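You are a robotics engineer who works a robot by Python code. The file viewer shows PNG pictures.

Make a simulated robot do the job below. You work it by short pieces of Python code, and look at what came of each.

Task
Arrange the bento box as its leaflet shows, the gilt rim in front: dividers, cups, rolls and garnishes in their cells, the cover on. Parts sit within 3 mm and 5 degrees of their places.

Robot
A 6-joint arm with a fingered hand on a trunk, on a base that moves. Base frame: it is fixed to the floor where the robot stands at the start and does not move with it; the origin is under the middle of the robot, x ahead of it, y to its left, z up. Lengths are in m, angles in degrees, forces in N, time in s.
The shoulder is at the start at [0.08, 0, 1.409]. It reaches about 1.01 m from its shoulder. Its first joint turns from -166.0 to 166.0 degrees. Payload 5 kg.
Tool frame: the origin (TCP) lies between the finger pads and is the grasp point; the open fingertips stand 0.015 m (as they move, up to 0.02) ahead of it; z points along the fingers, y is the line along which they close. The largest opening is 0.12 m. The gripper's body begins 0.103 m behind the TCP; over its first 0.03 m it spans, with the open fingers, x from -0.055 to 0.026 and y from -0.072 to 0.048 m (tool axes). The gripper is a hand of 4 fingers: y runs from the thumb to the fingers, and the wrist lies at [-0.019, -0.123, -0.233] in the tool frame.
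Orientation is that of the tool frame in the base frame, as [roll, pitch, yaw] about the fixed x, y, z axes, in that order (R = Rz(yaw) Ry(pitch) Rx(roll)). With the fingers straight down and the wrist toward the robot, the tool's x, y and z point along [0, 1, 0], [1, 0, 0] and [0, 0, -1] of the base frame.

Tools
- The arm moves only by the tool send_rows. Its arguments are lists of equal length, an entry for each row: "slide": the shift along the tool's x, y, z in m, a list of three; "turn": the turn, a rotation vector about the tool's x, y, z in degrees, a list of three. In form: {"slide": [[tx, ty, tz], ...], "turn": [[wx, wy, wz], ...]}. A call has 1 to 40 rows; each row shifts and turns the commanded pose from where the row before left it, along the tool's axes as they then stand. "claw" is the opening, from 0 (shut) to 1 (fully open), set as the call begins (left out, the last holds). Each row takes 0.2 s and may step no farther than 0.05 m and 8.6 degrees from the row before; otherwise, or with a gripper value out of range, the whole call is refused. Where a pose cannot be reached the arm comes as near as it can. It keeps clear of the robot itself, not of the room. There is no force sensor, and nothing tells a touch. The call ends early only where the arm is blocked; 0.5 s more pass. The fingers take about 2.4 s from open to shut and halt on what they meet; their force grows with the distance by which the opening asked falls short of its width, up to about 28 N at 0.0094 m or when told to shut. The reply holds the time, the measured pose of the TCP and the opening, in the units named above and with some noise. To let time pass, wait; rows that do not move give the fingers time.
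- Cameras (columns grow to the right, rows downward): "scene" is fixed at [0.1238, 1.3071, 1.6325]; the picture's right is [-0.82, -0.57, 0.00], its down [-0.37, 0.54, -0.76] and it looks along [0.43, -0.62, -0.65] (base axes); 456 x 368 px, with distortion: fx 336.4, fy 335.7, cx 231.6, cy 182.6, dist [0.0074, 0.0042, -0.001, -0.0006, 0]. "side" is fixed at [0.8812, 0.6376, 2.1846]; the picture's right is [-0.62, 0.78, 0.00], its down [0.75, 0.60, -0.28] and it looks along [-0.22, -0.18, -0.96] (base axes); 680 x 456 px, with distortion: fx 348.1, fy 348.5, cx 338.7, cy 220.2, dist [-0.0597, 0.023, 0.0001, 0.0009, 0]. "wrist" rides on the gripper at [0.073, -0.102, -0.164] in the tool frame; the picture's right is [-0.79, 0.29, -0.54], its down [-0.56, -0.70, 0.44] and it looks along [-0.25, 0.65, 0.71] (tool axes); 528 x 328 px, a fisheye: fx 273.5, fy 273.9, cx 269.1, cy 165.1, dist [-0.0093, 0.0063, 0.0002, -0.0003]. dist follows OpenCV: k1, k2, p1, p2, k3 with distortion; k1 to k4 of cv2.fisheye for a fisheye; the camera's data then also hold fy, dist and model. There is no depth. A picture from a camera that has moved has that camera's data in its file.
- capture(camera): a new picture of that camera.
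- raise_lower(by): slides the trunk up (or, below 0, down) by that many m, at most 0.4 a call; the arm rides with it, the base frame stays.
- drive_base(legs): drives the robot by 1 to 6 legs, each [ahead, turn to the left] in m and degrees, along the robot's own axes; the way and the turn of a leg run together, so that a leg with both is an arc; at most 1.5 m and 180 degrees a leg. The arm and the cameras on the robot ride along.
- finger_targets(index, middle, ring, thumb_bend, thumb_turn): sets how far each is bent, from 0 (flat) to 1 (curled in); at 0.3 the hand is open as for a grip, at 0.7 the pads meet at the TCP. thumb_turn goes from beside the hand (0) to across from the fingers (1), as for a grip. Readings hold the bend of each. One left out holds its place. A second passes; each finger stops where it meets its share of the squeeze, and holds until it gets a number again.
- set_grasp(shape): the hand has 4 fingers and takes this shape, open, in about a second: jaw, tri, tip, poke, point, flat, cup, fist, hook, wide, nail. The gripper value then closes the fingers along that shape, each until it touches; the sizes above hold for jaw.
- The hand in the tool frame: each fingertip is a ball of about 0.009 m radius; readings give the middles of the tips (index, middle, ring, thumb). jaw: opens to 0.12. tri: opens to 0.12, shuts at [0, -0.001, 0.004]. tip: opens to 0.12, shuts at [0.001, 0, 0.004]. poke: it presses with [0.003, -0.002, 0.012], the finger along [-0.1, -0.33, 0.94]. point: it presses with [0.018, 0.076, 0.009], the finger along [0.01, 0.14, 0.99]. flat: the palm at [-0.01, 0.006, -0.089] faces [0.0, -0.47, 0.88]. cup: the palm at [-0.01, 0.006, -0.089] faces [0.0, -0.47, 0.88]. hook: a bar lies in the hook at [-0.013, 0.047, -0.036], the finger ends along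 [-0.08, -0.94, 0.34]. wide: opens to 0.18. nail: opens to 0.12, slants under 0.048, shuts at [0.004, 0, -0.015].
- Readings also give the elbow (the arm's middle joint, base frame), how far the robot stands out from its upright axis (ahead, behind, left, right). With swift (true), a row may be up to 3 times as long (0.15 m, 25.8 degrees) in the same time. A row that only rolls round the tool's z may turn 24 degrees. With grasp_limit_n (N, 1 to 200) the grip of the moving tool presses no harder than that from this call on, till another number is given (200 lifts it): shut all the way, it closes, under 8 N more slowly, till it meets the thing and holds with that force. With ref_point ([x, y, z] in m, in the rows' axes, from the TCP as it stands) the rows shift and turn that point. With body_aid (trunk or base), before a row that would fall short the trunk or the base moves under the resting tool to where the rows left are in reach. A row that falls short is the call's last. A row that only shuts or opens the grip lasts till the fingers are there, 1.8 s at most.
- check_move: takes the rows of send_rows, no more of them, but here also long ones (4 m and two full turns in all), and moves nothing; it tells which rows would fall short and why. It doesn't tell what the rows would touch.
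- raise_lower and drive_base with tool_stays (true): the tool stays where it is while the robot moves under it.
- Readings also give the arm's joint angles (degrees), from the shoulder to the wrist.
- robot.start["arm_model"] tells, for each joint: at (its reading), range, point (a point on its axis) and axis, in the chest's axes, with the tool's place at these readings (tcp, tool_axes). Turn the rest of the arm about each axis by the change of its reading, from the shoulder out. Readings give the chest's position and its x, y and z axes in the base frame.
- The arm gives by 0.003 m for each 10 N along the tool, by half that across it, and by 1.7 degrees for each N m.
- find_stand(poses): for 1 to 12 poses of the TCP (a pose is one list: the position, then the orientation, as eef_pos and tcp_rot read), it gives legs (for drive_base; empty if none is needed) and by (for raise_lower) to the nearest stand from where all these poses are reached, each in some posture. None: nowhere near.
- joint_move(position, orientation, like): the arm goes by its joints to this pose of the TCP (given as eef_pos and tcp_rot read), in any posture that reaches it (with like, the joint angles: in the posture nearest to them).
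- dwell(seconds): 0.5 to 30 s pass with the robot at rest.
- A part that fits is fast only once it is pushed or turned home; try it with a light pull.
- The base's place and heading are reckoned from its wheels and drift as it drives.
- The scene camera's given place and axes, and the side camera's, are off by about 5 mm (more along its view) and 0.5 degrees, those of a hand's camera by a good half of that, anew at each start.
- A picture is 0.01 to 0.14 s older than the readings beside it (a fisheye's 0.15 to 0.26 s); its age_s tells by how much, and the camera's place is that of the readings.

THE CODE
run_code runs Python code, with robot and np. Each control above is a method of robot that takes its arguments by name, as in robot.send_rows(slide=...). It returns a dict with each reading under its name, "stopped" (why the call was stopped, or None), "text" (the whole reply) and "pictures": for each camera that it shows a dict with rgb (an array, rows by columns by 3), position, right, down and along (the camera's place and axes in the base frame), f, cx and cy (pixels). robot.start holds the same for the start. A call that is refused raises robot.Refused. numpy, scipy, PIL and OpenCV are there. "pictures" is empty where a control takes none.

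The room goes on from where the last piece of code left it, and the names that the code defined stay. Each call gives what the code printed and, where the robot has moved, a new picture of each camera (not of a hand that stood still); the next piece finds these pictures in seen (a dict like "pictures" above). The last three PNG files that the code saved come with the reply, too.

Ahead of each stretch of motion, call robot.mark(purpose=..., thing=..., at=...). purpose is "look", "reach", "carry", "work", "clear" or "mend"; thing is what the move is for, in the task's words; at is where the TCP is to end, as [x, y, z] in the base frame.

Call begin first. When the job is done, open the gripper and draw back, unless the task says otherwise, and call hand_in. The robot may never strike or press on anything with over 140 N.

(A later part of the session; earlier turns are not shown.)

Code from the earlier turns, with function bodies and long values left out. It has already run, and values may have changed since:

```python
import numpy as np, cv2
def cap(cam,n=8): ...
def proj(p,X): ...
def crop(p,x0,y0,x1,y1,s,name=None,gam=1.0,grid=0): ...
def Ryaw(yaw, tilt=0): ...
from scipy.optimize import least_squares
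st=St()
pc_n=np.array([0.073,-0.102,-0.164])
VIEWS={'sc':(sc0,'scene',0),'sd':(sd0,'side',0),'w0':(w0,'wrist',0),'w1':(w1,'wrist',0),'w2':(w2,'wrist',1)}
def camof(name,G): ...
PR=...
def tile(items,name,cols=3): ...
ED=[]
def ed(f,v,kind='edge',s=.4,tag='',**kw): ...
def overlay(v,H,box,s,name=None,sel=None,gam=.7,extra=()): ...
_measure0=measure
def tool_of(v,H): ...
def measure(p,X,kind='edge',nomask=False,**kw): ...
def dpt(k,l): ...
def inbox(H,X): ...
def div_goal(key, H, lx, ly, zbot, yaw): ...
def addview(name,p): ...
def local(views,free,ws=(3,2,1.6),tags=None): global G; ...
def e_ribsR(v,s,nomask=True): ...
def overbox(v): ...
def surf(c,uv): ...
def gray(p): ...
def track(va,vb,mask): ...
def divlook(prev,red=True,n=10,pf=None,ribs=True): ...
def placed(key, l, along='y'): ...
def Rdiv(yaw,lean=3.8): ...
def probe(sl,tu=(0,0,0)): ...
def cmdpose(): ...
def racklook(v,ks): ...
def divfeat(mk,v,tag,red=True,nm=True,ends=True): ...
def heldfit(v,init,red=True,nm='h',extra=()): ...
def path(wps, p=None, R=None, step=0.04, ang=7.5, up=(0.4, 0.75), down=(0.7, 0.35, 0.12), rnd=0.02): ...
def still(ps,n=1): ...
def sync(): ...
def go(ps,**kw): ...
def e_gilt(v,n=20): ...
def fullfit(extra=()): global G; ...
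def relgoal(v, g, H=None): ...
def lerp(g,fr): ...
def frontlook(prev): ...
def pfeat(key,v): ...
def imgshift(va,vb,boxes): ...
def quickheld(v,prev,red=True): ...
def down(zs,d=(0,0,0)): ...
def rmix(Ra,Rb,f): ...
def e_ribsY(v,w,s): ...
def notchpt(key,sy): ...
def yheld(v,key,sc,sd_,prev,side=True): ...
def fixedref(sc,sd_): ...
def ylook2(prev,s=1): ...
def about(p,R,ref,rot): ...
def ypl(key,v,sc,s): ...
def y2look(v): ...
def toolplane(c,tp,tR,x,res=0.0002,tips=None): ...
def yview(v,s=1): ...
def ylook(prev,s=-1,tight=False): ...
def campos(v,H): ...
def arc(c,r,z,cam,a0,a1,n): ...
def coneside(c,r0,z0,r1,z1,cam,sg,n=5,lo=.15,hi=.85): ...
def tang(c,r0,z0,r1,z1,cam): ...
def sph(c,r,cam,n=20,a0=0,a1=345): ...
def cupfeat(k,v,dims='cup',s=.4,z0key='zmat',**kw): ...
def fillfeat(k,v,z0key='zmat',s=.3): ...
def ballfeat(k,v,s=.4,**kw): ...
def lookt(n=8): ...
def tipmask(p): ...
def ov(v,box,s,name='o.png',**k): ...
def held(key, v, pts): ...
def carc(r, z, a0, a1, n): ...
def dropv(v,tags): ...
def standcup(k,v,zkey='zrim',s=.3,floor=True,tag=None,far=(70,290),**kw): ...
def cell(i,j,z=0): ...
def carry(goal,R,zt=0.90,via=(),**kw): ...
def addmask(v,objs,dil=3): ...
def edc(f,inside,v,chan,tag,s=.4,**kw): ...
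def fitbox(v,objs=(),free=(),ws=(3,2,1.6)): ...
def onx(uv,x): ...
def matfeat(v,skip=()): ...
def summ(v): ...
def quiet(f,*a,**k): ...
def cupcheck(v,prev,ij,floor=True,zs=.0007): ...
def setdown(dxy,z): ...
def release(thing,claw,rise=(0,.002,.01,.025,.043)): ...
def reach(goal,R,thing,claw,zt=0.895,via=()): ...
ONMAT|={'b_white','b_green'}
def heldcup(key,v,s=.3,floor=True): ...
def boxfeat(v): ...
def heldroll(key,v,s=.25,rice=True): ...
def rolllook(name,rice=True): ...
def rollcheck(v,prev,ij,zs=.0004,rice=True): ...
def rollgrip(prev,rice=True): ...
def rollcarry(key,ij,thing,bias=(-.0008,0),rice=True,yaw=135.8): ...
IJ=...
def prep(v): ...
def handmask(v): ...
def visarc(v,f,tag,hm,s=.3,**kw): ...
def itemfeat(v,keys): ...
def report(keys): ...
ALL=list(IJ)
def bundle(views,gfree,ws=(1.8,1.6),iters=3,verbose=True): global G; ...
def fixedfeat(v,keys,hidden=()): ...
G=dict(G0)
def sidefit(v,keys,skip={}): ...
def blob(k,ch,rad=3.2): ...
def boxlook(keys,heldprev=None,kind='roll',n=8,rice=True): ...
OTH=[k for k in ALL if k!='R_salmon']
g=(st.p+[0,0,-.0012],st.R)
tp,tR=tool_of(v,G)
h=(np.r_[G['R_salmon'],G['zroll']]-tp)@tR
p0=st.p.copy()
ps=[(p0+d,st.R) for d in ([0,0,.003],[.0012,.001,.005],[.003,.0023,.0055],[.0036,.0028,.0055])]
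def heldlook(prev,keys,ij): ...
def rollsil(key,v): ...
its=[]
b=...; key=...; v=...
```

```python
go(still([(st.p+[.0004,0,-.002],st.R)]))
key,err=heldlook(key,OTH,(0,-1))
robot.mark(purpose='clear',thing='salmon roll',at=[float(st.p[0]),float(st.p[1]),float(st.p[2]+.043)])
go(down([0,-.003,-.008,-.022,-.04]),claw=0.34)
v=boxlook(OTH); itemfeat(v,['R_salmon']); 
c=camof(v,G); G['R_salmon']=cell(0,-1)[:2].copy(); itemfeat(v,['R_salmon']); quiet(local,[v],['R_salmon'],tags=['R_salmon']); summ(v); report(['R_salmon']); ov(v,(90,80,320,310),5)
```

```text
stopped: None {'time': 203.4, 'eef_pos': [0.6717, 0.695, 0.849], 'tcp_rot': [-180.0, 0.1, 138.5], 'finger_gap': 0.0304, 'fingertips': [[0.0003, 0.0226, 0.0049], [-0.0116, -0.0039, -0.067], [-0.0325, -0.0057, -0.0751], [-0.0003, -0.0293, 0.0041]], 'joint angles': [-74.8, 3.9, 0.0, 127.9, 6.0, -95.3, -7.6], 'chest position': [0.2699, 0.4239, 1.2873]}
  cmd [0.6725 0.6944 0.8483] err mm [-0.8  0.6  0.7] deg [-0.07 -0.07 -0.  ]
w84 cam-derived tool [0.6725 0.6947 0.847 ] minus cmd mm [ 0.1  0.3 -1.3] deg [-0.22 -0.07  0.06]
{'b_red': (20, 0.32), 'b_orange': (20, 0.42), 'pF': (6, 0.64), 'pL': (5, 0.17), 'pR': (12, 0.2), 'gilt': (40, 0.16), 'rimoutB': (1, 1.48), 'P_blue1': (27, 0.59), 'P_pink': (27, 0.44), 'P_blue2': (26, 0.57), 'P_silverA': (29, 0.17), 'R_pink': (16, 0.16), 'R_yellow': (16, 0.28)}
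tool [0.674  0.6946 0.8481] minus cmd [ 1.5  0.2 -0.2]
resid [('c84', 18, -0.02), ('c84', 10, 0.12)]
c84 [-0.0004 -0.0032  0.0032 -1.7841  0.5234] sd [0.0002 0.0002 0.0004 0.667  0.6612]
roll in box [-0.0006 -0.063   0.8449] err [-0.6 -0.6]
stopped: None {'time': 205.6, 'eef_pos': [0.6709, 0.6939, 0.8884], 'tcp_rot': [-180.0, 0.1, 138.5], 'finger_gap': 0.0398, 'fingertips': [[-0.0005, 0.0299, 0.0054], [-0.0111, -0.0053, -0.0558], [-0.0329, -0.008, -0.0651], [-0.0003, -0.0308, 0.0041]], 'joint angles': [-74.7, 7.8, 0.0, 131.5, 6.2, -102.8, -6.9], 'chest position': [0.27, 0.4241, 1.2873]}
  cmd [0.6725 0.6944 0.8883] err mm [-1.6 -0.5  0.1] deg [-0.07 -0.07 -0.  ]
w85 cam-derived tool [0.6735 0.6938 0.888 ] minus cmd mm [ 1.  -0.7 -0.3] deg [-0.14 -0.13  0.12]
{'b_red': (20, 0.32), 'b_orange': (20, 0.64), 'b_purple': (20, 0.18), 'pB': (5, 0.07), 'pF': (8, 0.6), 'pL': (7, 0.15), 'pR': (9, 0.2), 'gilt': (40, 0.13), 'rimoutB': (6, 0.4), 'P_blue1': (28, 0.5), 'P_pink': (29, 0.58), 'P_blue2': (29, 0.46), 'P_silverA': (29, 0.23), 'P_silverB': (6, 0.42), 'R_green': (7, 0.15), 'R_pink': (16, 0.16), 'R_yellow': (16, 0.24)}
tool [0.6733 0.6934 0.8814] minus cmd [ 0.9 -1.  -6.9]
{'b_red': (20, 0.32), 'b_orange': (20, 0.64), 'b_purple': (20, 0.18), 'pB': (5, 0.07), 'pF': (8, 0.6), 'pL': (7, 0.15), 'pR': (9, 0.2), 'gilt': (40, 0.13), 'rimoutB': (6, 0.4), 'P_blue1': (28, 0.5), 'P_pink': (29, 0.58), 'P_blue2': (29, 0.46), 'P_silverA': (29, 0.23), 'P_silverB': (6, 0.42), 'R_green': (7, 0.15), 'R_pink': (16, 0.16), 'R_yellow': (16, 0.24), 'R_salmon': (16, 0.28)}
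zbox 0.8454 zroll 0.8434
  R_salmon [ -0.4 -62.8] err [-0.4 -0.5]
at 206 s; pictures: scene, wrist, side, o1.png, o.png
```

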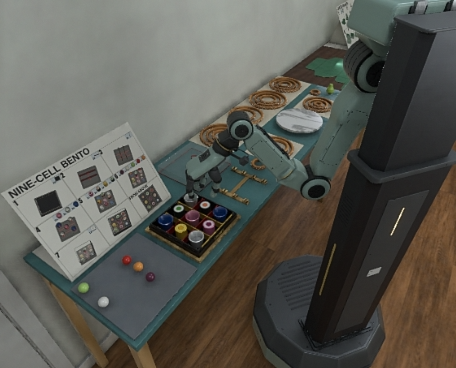

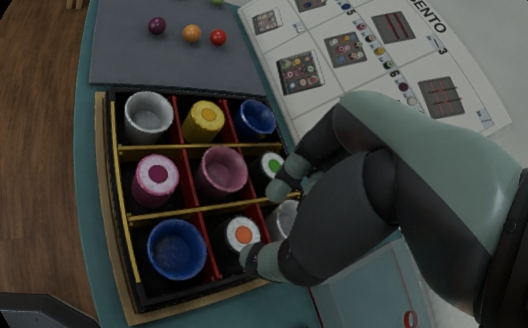

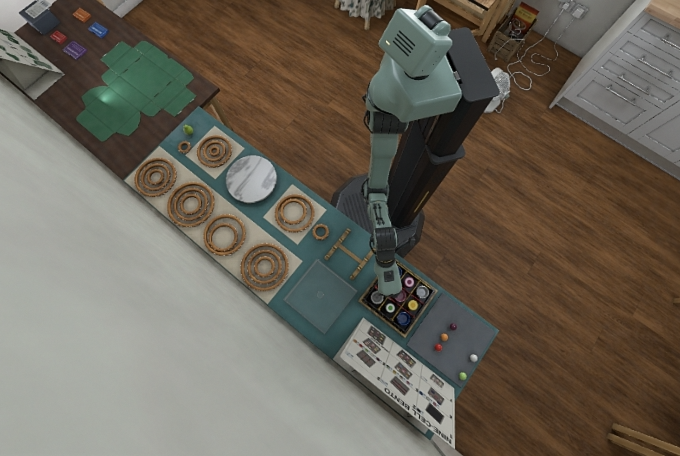

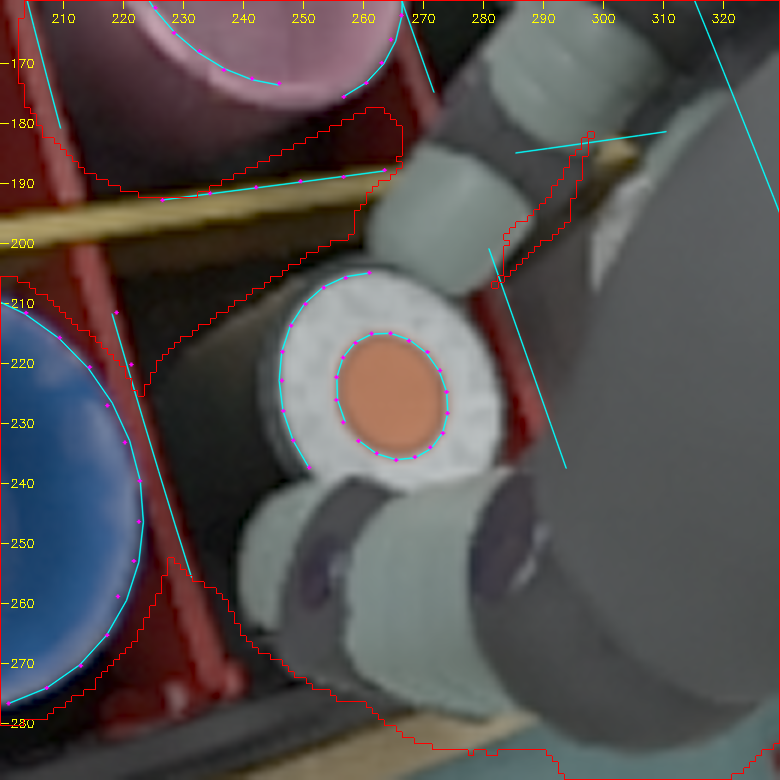

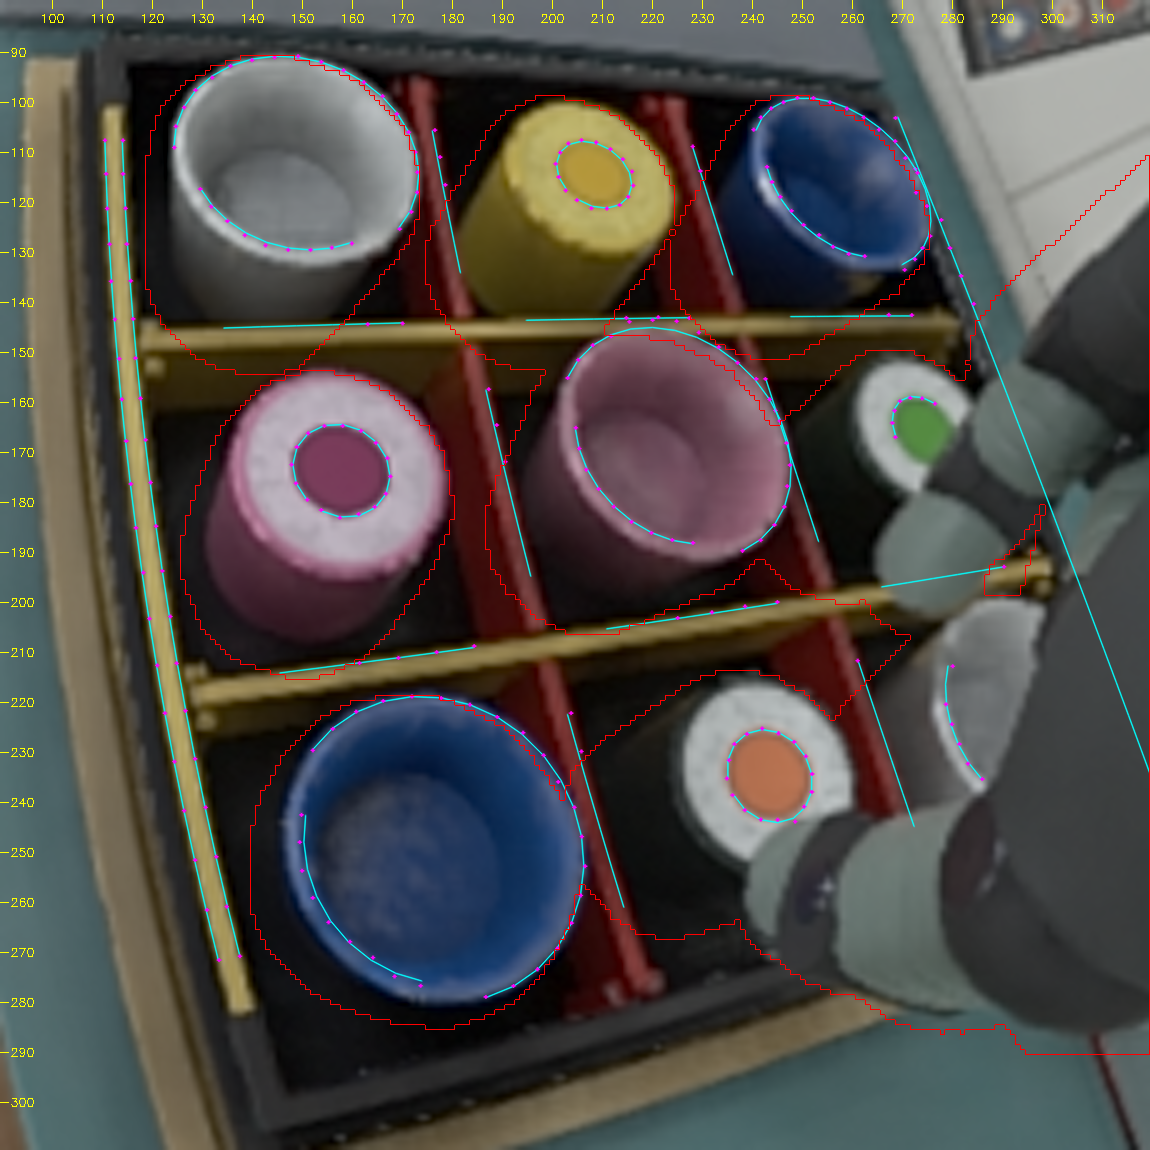

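```python
BK=['b_purple','b_orange','b_red','b_white','b_green']
for k in BK: PR[k]=(np.r_[G[k][:2],.8190,.013],np.array([.002,.002,.0005,.0003]))
quiet(local,['w34','w35','w36','w37','w50','w55','w60','w61','w62','w65','w72','w74','w75'],BK,ws=(1.6,),tags=BK)
for k in BK: print(k,G[k])
def heldball(key,v,a0=0,a1=345,n=24):
    cam=campos(v,G); hm=handmask(v)
    def f(H):
        tp,tR=tool_of(v,H); return sph(tp+tR@H[key][:3],.013,cam,n=n,a0=a0,a1=a1)
    visarc(v,f,key,hm,s=.35,w=2.5,mincon=8)
def balllook(name):
    v=lookt(8); ONMAT.discard(name); PR['n_'+v]=(np.zeros(6),np.array([.0015]*3+[.12]*3)); G['n_'+v]=np.array([.001,.0008,.0008,0,0,0]); matfeat(v)
    if any(e['v']==v for e in ED): quiet(local,[v],['n_'+v]); summ(v)
    tp,tR=tool_of(v,G); h=(G[name][:3]-tp)@tR; print(tp,'expected',h)
    key='c'+v[1:]; G[key]=h.copy(); PR[key]=(h.copy(),np.array([.004,.004,.001])); heldball(key,v)
    local([v],[key],tags=[key],ws=(3,2.5,2,1.6)); ov(v,(220,170,320,280),7,'o1.png'); return key
R=Ryaw(135.8); goal=np.r_[G['b_purple'][:2]-(R@[.0005,-.001,0])[:2]+[0.0005,-.0008],0.8258]
reach(goal,R,'purple garnish',0.35,zt=0.885)
key=balllook('b_purple')
```

```text
b_purple [0.6363 0.9882 0.8179 0.0129]
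b_orange [0.6892 0.9826 0.8191 0.0133]
b_red [0.7337 0.9858 0.8192 0.0129]
b_white [0.6818 1.1123 0.8186 0.0134]
b_green [0.7599 1.1149 0.8196 0.013 ]
13
stopped: None {'time': 208.5, 'eef_pos': [0.6368, 0.9882, 0.827], 'tcp_rot': [-179.9, -0.1, 136.1], 'finger_gap': 0.0398, 'fingertips': [[-0.0005, 0.0299, 0.0054], [-0.0111, -0.0053, -0.0558], [-0.0329, -0.008, -0.0651], [-0.0003, -0.0308, 0.0041]], 'joint angles': [-102.1, 29.7, 0.0, 84.9, -11.7, -79.5, 18.0], 'chest position': [0.27, 0.4239, 1.2873]}
  cmd [0.6378 0.9878 0.8258] err mm [-1.   0.4  1.2] deg [-0.    0.14  0.3 ]
w86 cam-derived tool [0.6368 0.9891 0.8253] minus cmd mm [-1.   1.3 -0.5] deg [-0.04  0.21  0.34]
{'b_green': (20, 0.39), 'b_white': (20, 0.18)}
[0.6368 0.9895 0.8269] expected [-0.0005 -0.0013  0.009 ]
resid [('c86', 21, -0.07)]
c86 [-0.001  -0.001   0.0101] sd [0.0003 0.0004 0.0006]
at 208 s; pictures: scene, wrist, side, o1.png
```

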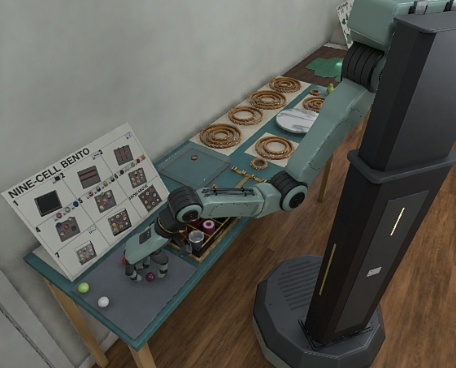

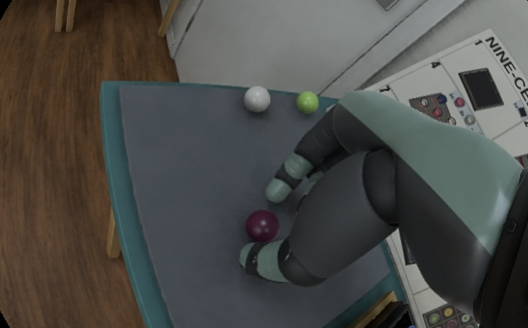

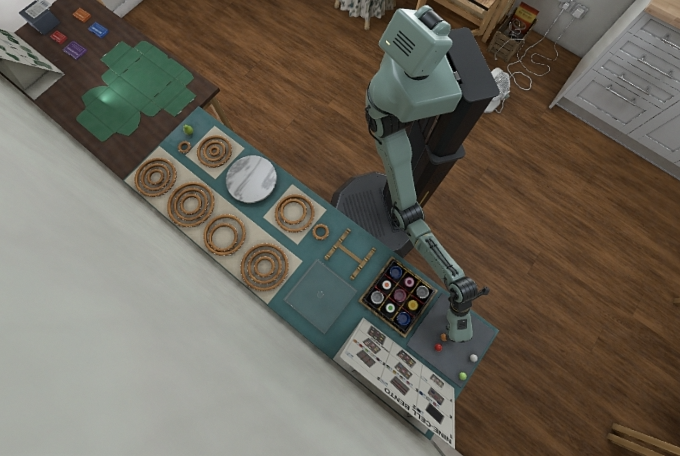

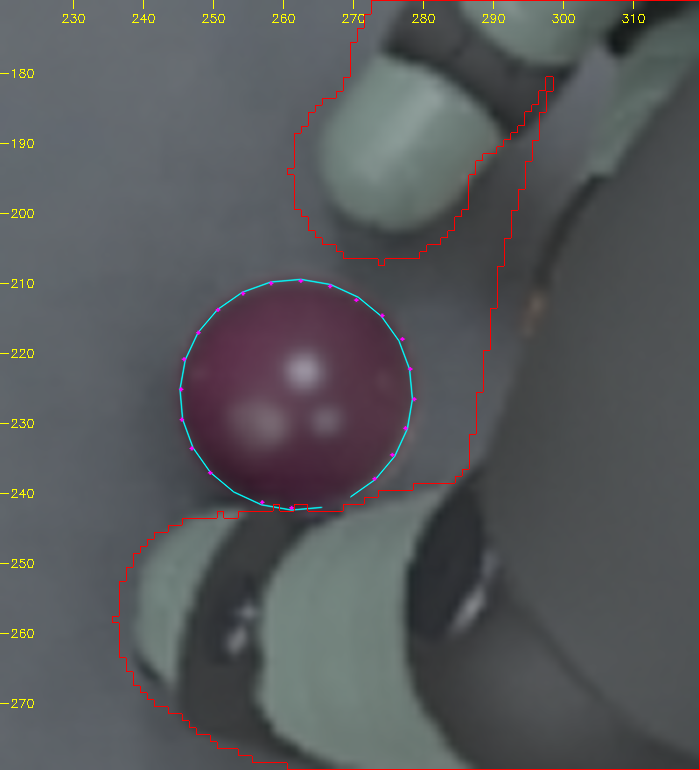

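```python
VIEWS['sd86']=(cap('side',24),'side',0)
o=sidefit('sd86',ALL)
go([(st.p+st.R@np.array([-.0008,-.0003,.003]),st.R)])
def ballgrip(prev,dz=0):
    r=go([(st.p,st.R)],claw=0,grasp_limit_n=4)
    v=lookt(8); key='c'+v[1:]; G[key]=np.array([0,-.001,G[prev][2]-dz]); PR[key]=(G[key].copy(),np.array([.004,.004,.0007])); heldball(key,v)
    local([v],[key],tags=[key],ws=(3,2.5,2,1.6)); ov(v,(220,170,320,280),7,'o1.png')
    t=np.array(r['fingertips']); print('tips mid',(t[0]+t[3])/2,'dist',np.linalg.norm(t[0]-t[3]))
    assert 0.018<r['finger_gap']<0.029
    return key
G[key][2]=.0088
key=ballgrip(key,.003)
```

```text
P_blue1 n 35 rms 0.35 r 0.0249 err [-0.9 -1.4] minus wrist [-1.  -1.2]
P_pink n 36 rms 0.3 r 0.0236 err [0.5 0.1] minus wrist [-0.3 -0.6]
P_blue2 n 31 rms 0.21 r 0.0242 err [ 0.4 -1. ] minus wrist [ 0.1 -0.5]
P_silverA n 35 rms 0.11 r 0.0241 err [-0.4 -0.8] minus wrist [-0.1 -0.6]
P_silverB n 36 rms 0.12 r 0.0243 err [-2.1 -0.7] minus wrist [-0.3  0. ]
R_green n 36 rms 0.04 r 0.0165 err [-1.2 -0.6] minus wrist [ 0.  -0.1]
R_pink n 36 rms 0.05 r 0.0084 err [-0.2 -0. ] minus wrist [ 0.6 -0.2]
R_yellow n 36 rms 0.08 r 0.0185 err [-0.4 -1.7] minus wrist [-0.1 -0.7]
R_salmon n 36 rms 0.06 r 0.0165 err [-0.2 -0.2] minus wrist [0.3 0.3]
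stopped: None {'time': 209.0, 'eef_pos': [0.6378, 0.9888, 0.8238], 'tcp_rot': [-179.9, -0.1, 136.1], 'finger_gap': 0.0398, 'fingertips': [[-0.0005, 0.0299, 0.0054], [-0.0111, -0.0053, -0.0558], [-0.0329, -0.008, -0.0651], [-0.0003, -0.0308, 0.0041]], 'joint angles': [-102.0, 29.5, 0.0, 84.6, -11.7, -78.9, 18.1], 'chest position': [0.27, 0.424, 1.2873]}
  cmd [0.6382 0.987  0.8228] err mm [-0.4  1.8  1. ] deg [-0.    0.14  0.3 ]
stopped: None {'time': 210.5, 'eef_pos': [0.6377, 0.9887, 0.8238], 'tcp_rot': [-179.9, -0.1, 136.1], 'finger_gap': 0.0214, 'fingertips': [[0.0011, 0.0195, 0.0046], [-0.0108, -0.0036, -0.0624], [-0.0336, -0.0081, -0.0709], [0.0001, -0.023, 0.003]], 'joint angles': [-102.0, 29.5, 0.0, 84.6, -11.7, -78.9, 18.1], 'chest position': [0.2699, 0.4239, 1.2873]}
  cmd [0.6382 0.987  0.8228] err mm [-0.5  1.7  1. ] deg [-0.    0.14  0.3 ]
w87 cam-derived tool [0.6374 0.9882 0.821 ] minus cmd mm [-0.8  1.2 -1.8] deg [0.01 0.16 0.36]
resid [('c87', 5, 0.41), ('c87', 7, 0.12)]
c87 [-0.0002  0.0005  0.0051] sd [0.0003 0.0004 0.0006]
tips mid [ 0.0006 -0.0017  0.0038] dist 0.04254186173641205
at 211 s; pictures: scene, wrist, side, o1.png
```

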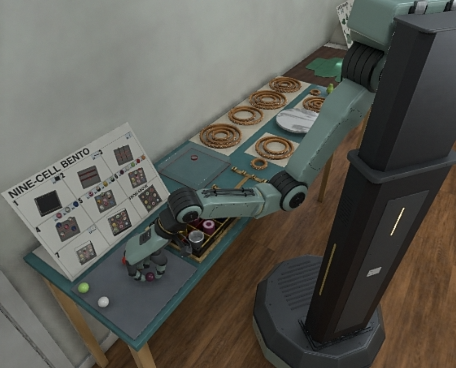

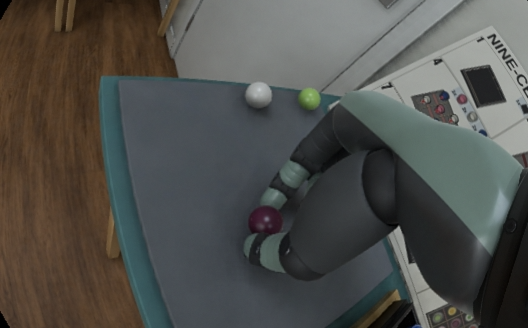

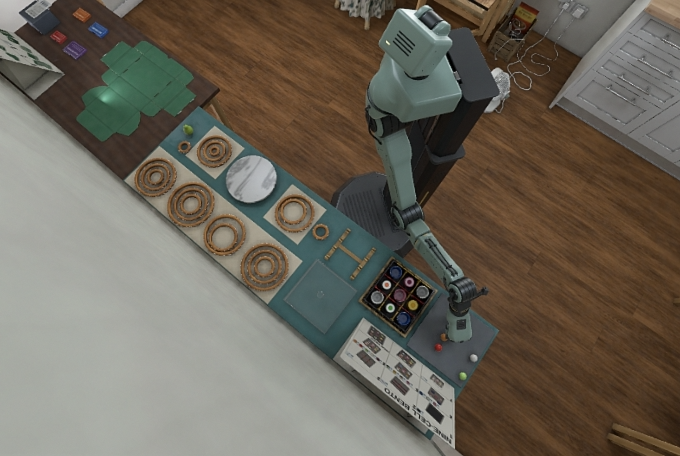

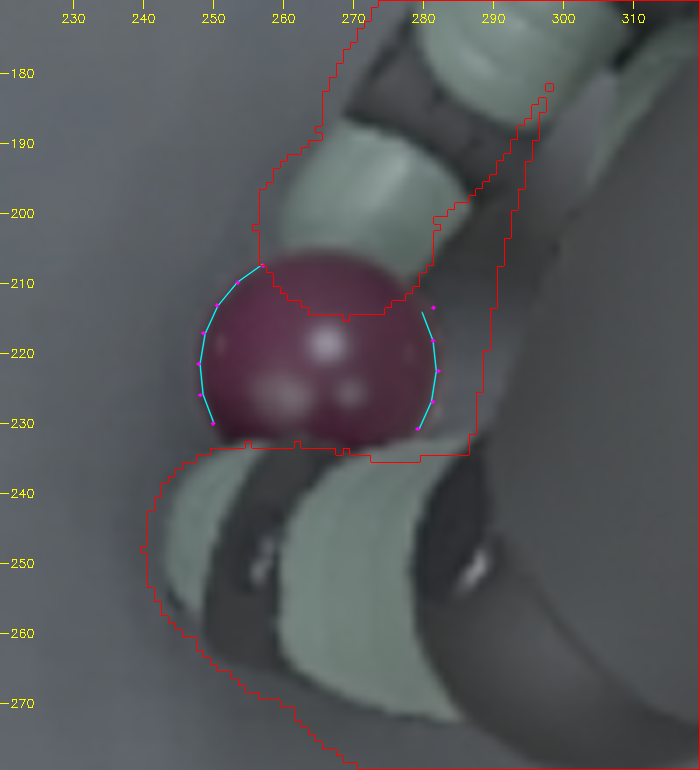

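```python
def heldball(key,v):
    cam=campos(v,G)
    def f(H):
        tp,tR=tool_of(v,H); return sph(tp+tR@H[key][:3],.013,cam,n=36,a0=0,a1=350)
    uv=proj(camof(v,G),f(G)); vmax=228 if VIEWS[v][0]['tips'][3][1]>-.027 else 238
    ok=uv[:,1]<vmax; i0=np.argmax(~ok) if (~ok).any() else 0; order=np.roll(np.arange(36),-i0); order=order[ok[order]]
    ed(lambda H:f(H)[order],v,tag=key,s=.35,nomask=True,w=2.5,mincon=8)
CUPOF={'b_purple':'P_pink','b_orange':'P_blue1','b_red':'P_silverB','b_white':'P_blue2','b_green':'P_silverA'}
def ballcheck(prev,name):
    cup=CUPOF[name]; v=boxlook([k for k in ALL if k!=cup]); tp,tR=tool_of(v,G)
    key='c'+v[1:]; G[key]=G[prev].copy(); PR[key]=(G[key].copy(),np.array([.004,.004,.0005])); heldball(key,v)
    local([v],[key],tags=[key],ws=(3,2,1.6)); X=tp+tR@G[key][:3]; tgt=(G[cup]+cell(*IJ[cup])[:2])/2
    err=X[:2]-tgt; print('ball',X,'err to target mm',(err*1000).round(1),'tool z',tp[2].round(4)); ov(v,(180,150,340,300),6); return key,err,tp
def ballcarry(key,name,thing,bias=(-.0015,0),yaw=135.8):
    cup=CUPOF[name]; R=Ryaw(yaw); tgt=(G[cup]+cell(*IJ[cup])[:2])/2
    goal=np.r_[tgt-(R@G[key][:3])[:2]+bias,0.868]
    robot.mark(purpose='carry',thing=thing,at=[float(goal[0]),float(goal[1]),0.862])
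    ps=path([(np.r_[st.p[:2],.885],st.R),(np.r_[goal[:2],.892],R),(goal,R)],step=.035,up=(.25,.5,.8),down=(.7,.45,.25,.1),rnd=.016)
    print(len(ps)); print(np.array([p for p,_ in ps])[[0,1,2,3,-6,-5,-4,-3,-2,-1]])
    go(still(ps)); return ballcheck(key,name)
dropv('w87',['c87']); heldball('c87','w87'); local(['w87'],['c87'],tags=['c87'])
key,err,tp=ballcarry('c87','b_purple','purple garnish')
```

```text
resid [('c87', 22, 0.16)]
c87 [-0.0002  0.0006  0.0049] sd [0.0003 0.0004 0.0006]
14
[[0.6382 0.987  0.8308]
 [0.6382 0.987  0.8467]
 [0.6383 0.9866 0.8718]
 [0.6408 0.9681 0.8856]
 [0.6626 0.8102 0.8903]
 [0.667  0.7786 0.8913]
 [0.6695 0.7604 0.8879]
 [0.6702 0.755  0.8792]
 [0.6702 0.755  0.8712]
 [0.6702 0.755  0.868 ]]
stopped: None {'time': 213.8, 'eef_pos': [0.6714, 0.7561, 0.869], 'tcp_rot': [-180.0, -0.1, 136.1], 'finger_gap': 0.0205, 'fingertips': [[0.0011, 0.0195, 0.0046], [-0.011, -0.0036, -0.0655], [-0.0338, -0.0071, -0.0738], [0.0007, -0.0227, 0.0039]], 'joint angles': [-82.8, 10.3, 0.0, 123.5, -0.1, -96.8, 0.2], 'chest position': [0.2698, 0.4239, 1.2873]}
  cmd [0.6702 0.755  0.868 ] err mm [1.2 1.1 1. ] deg [0.07 0.07 0.3 ]
w88 cam-derived tool [0.6695 0.7545 0.8668] minus cmd mm [-0.7 -0.5 -1.2] deg [0.02 0.08 0.44]
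{'b_red': (20, 0.27), 'b_orange': (20, 0.44), 'pB': (3, 0.05), 'pF': (7, 0.68), 'pL': (12, 0.21), 'pR': (8, 0.32), 'gilt': (32, 0.12), 'rimoutB': (2, 0.19), 'P_blue1': (14, 0.27), 'P_blue2': (12, 0.49), 'P_silverA': (29, 0.32), 'P_silverB': (10, 0.16), 'R_pink': (16, 0.17), 'R_yellow': (16, 0.2), 'R_salmon': (16, 0.11)}
tool [0.6713 0.755  0.8672] minus cmd [ 1.1 -0.1 -0.8]
resid [('c88', 23, 0.35)]
c88 [-0.0003  0.0002  0.004 ] sd [0.0002 0.0004 0.0005]
ball [0.6717 0.7549 0.8632] err to target mm [-0.6 -0.5] tool z 0.8672
at 214 s; pictures: scene, wrist, side, o.png
```

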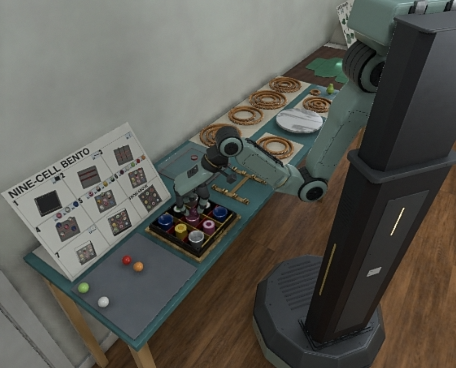

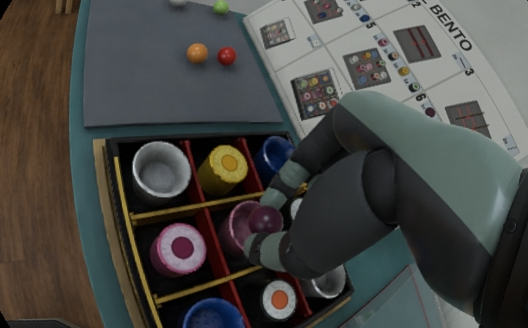

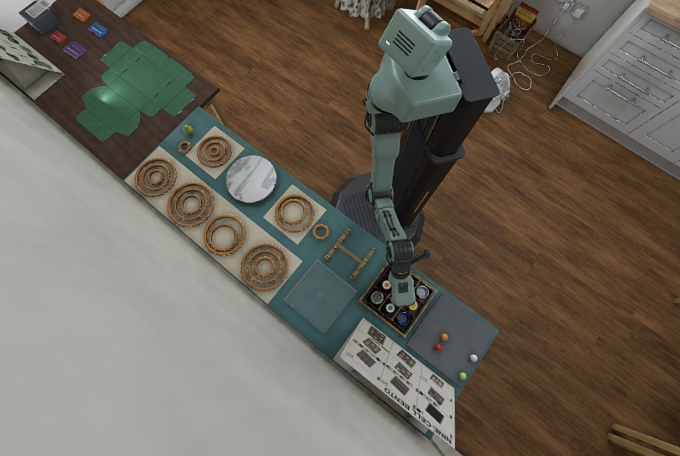

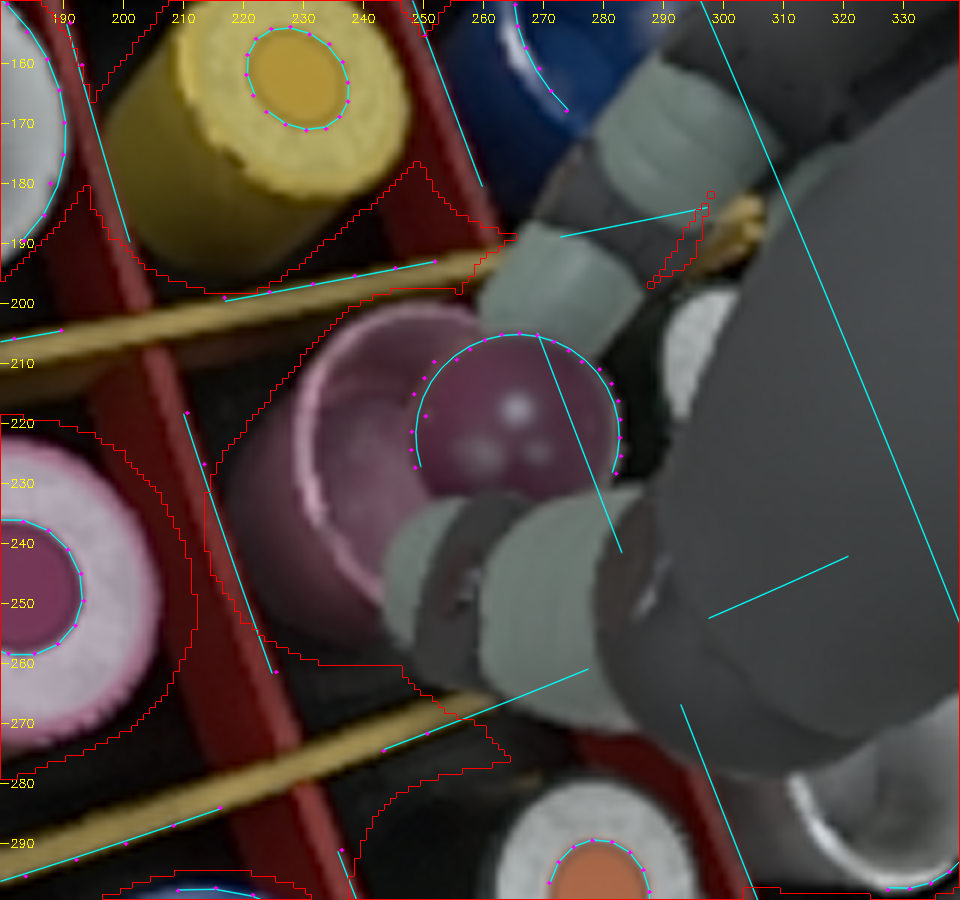

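```python
def balldrop(dxy,dz,thing):
    d=np.r_[dxy,0]; go([(st.p+d*a+[0,0,-dz*b],st.R) for a,b in ((.8,.6),(1,1))])
    robot.mark(purpose='clear',thing=thing,at=[float(st.p[0]),float(st.p[1]),float(st.p[2]+.028)])
    go(down([0,-.004,-.014,-.028]),claw=0.30)
def ballside(v,names,rad=.013):
    c=camof(v,G); out={}
    for k in names:
        cup=CUPOF[k]; best=None
        for dx in (-.004,0,.004):
          for dy in (-.004,0,.004):
            x=np.r_[G[cup]+[dx,dy],rad]
            f=lambda x:sph(np.r_[x[:2],.838],x[2],c['position'],n=24)
            for it in range(3):
                m,n,ok=_measure0(c,f(x),w=1.0,mincon=8)
                if ok.sum()<8: break
                x=least_squares(lambda x:np.r_[((proj(c,f(x))-m)*n).sum(1)[ok]/.15,(x[2]-rad)/.0002],x,loss='soft_l1',x_scale=.001).x
            if ok.sum()<8: continue
            res=((proj(c,f(x))-m)*n).sum(1)[ok]; sc_=np.minimum(res**2,.25).sum()+.25*(~ok).sum()
            if best is None or sc_<best[0]: best=(sc_,x,ok.sum(),res.std())
        x=best[1]; b=inbox(G,np.r_[x[:2],0])[:2]; out[k]=x
        print(k,'n',best[2],'rms',best[3].round(2),'r',x[2].round(4),'err to cell',((b-np.array(IJ[cup])*.0624)*1000).round(1),'to cup',((x[:2]-G[cup])*1000).round(1))
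    overlay(v,G,(358,255,440,337),12,'s.png',extra=[sph(np.r_[x[:2],.838],x[2],c['position'],n=30,a1=360) for x in out.values()]); return out
balldrop([.0004,.0004],.0052,'purple garnish')
crop(cap('wrist',6),180,150,340,300,5,'w1.png',gam=.7)
R=Ryaw(135.8); goal=np.r_[G['b_orange'][:2]-(R@[.0005,-.0005,0])[:2]+[0.0003,-.0012],0.8238]
reach(goal,R,'orange garnish',0.35,zt=0.885)
key=balllook('b_orange')
VIEWS['sd89']=(cap('side',24),'side',0); ballside('sd89',['b_purple']); o=sidefit('sd89',['P_pink'])
```

```text
stopped: None {'time': 214.5, 'eef_pos': [0.6693, 0.7546, 0.8637], 'tcp_rot': [-179.9, -0.1, 136.1], 'finger_gap': 0.0205, 'fingertips': [[0.0011, 0.0195, 0.0046], [-0.011, -0.0036, -0.0655], [-0.0338, -0.0071, -0.0738], [0.0007, -0.0227, 0.0039]], 'joint angles': [-82.8, 9.8, 0.0, 123.0, -0.1, -95.9, 0.2], 'chest position': [0.2699, 0.4239, 1.2873]}
  cmd [0.6706 0.7554 0.8628] err mm [-1.3 -0.8  0.9] deg [-0.    0.14  0.3 ]
stopped: None {'time': 216.8, 'eef_pos': [0.6703, 0.7548, 0.8917], 'tcp_rot': [-180.0, -0.1, 136.1], 'finger_gap': 0.0335, 'fingertips': [[-0.0003, 0.0281, 0.0046], [-0.0111, -0.0049, -0.057], [-0.0331, -0.0075, -0.0661], [-0.0008, -0.0286, 0.0044]], 'joint angles': [-82.8, 12.5, 0.0, 125.2, -0.1, -100.7, 0.2], 'chest position': [0.2699, 0.4239, 1.2872]}
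  cmd [0.6706 0.7554 0.8908] err mm [-0.3 -0.6  0.9] deg [0.07 0.07 0.3 ]
12
stopped: None {'time': 219.5, 'eef_pos': [0.689, 0.9824, 0.8239], 'tcp_rot': [-179.9, -0.1, 136.1], 'finger_gap': 0.0368, 'fingertips': [[0.0006, 0.03, 0.0052], [-0.0111, -0.0049, -0.057], [-0.0331, -0.0075, -0.0661], [-0.0002, -0.0317, 0.0042]], 'joint angles': [-97.2, 32.3, 0.0, 80.0, -8.9, -76.4, 13.9], 'chest position': [0.2699, 0.424, 1.2873]}
  cmd [0.6902 0.9814 0.8238] err mm [-1.2  1.   0.1] deg [-0.    0.14  0.3 ]
w89 cam-derived tool [0.6886 0.9824 0.8228] minus cmd mm [-1.6  1.  -1. ] deg [-0.05  0.09  0.4 ]
{'b_green': (20, 0.36), 'b_white': (20, 0.2)}
[0.6895 0.9843 0.8247] expected [-0.0009 -0.0015  0.0056]
resid [('c89', 29, 0.19)]
c89 [ 0.0013 -0.0046  0.0016] sd [0.0003 0.0004 0.0006]
b_purple n 21 rms 0.3 r 0.0149 err to cell [3.9 3.6] to cup [3.  2.9]
P_pink n 34 rms 0.22 r 0.0244 err [1.1 0.2] minus wrist [ 0.2 -0.5]
at 220 s; pictures: scene, wrist, side, w1.png, o1.png, s.png
```

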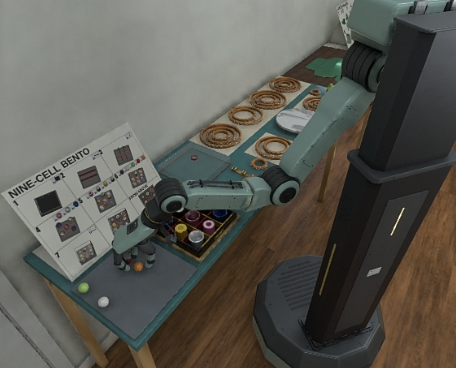

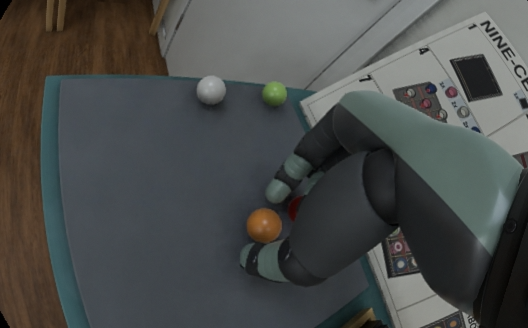

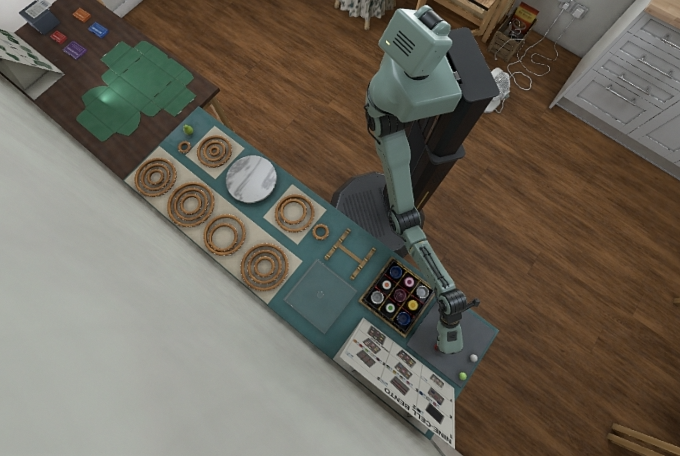

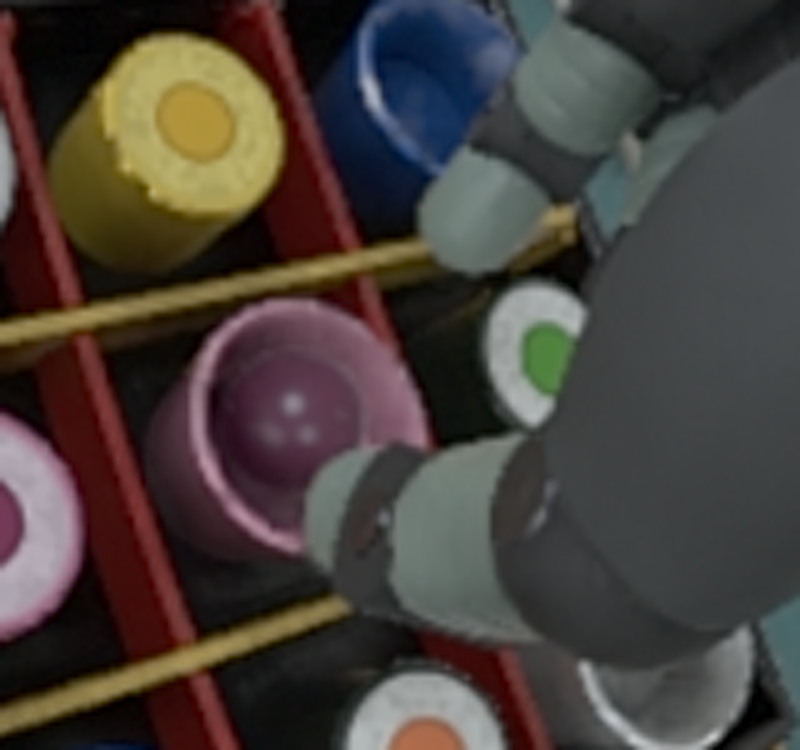

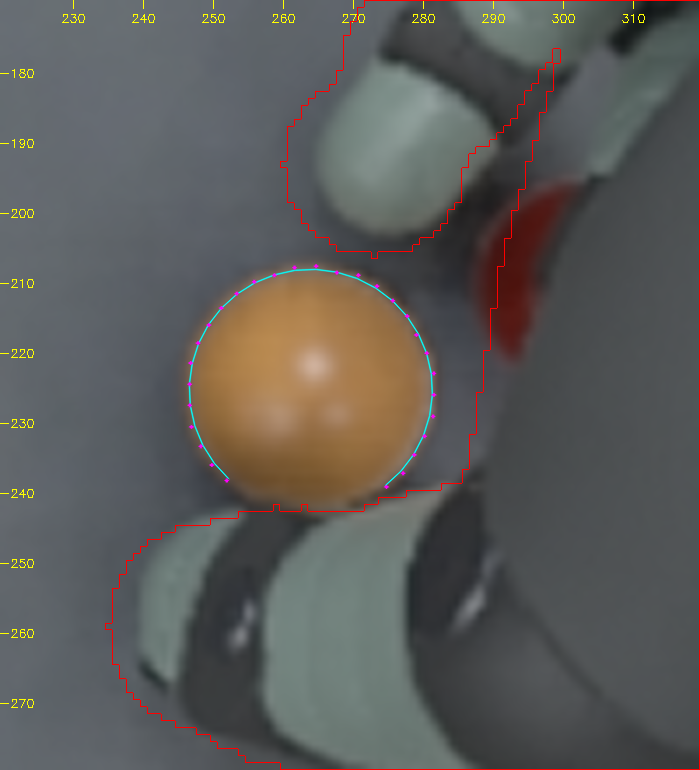

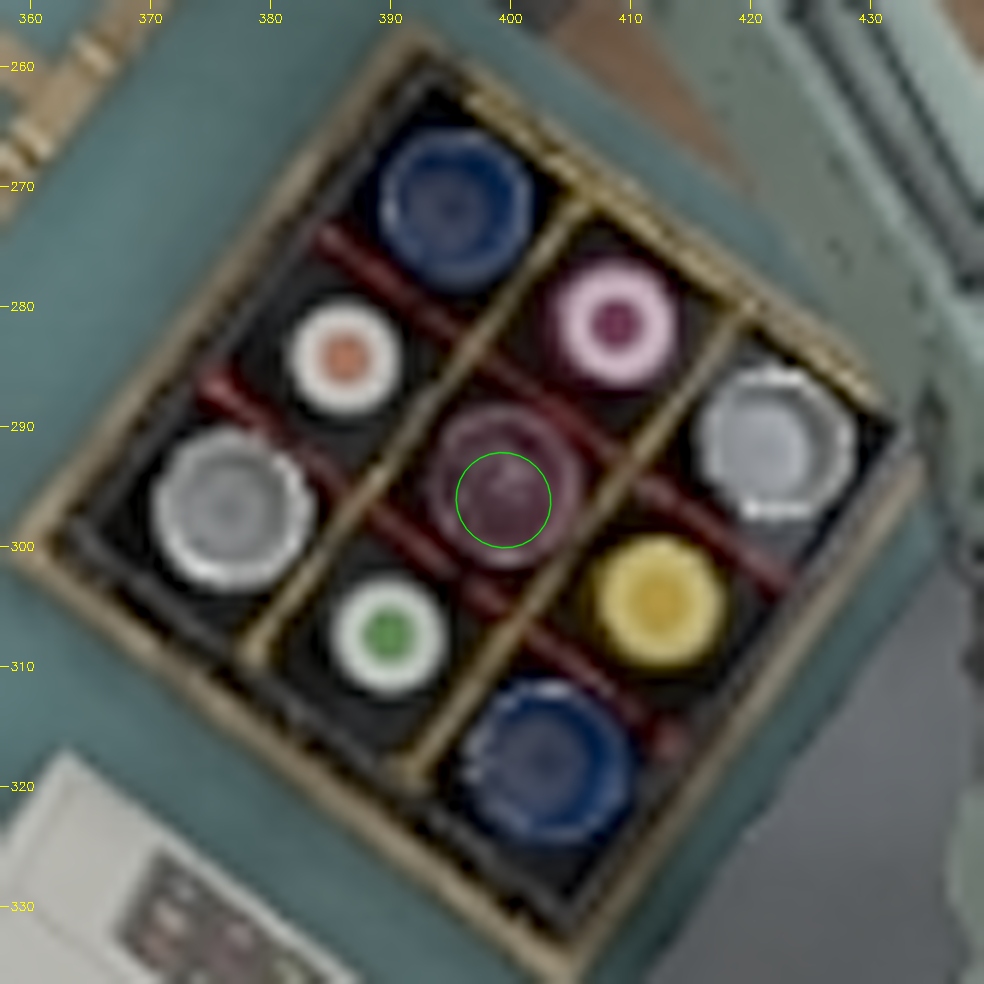

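```python
def onray(h,z):
    camT=pc_n+G['mount'][:3]; return camT+(h[:3]-camT)*(z-camT[2])/(h[2]-camT[2])
print('at z .005',onray(G[key],.005))
go([(st.p+st.R@np.array([-.0003,-.001,-.002]),st.R)])
def ballgrip(z,lim=2):
    r=go([(st.p,st.R)],claw=0,grasp_limit_n=lim)
    v=lookt(8); key='c'+v[1:]; G[key]=np.array([0,-.001,z]); PR[key]=(G[key].copy(),np.array([.004,.004,.0001])); heldball(key,v)
    local([v],[key],tags=[key],ws=(3,2.5,2,1.6)); ov(v,(220,170,320,280),7,'o1.png')
    t=np.array(r['fingertips']); print('tips mid',(t[0]+t[3])/2,'dist',np.linalg.norm(t[0]-t[3]))
    return key
key=ballgrip(.0068)
crop(VIEWS['sd89'][0],388,283,412,307,30,'s.png',gam=.6)
```

```text
at z .005 [-0.0002 -0.0025  0.005 ]
stopped: None {'time': 220.0, 'eef_pos': [0.6885, 0.9824, 0.8257], 'tcp_rot': [-180.0, -0.1, 136.1], 'finger_gap': 0.0368, 'fingertips': [[0.0006, 0.03, 0.0052], [-0.0111, -0.0049, -0.057], [-0.0331, -0.0075, -0.0661], [-0.0002, -0.0317, 0.0042]], 'joint angles': [-97.1, 32.1, 0.0, 80.4, -8.9, -76.6, 13.9], 'chest position': [0.2699, 0.424, 1.2873]}
  cmd [0.6897 0.9805 0.8258] err mm [-1.2  1.9 -0.1] deg [0.07 0.07 0.3 ]
stopped: None {'time': 221.3, 'eef_pos': [0.6885, 0.9823, 0.8256], 'tcp_rot': [-179.9, -0.1, 136.1], 'finger_gap': 0.0192, 'fingertips': [[0.0009, 0.0195, 0.0049], [-0.0105, -0.0036, -0.0594], [-0.0336, -0.0083, -0.0683], [0.0003, -0.0236, 0.0044]], 'joint angles': [-97.1, 32.2, 0.0, 80.4, -8.9, -76.6, 13.9], 'chest position': [0.2699, 0.4239, 1.2873]}
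  cmd [0.6897 0.9805 0.8258] err mm [-1.2  1.8 -0.2] deg [-0.    0.14  0.3 ]
w90 cam-derived tool [0.6879 0.9827 0.8242] minus cmd mm [-1.8  2.2 -1.6] deg [-0.01  0.13  0.37]
resid [('c90', 21, 0.28)]
c90 [-0.0004 -0.0004  0.0068] sd [0.0001 0.0001 0.0001]
tips mid [ 0.0006 -0.002   0.0046] dist 0.04310707598527184
at 221 s; pictures: scene, wrist, side, o1.png, s.png
```

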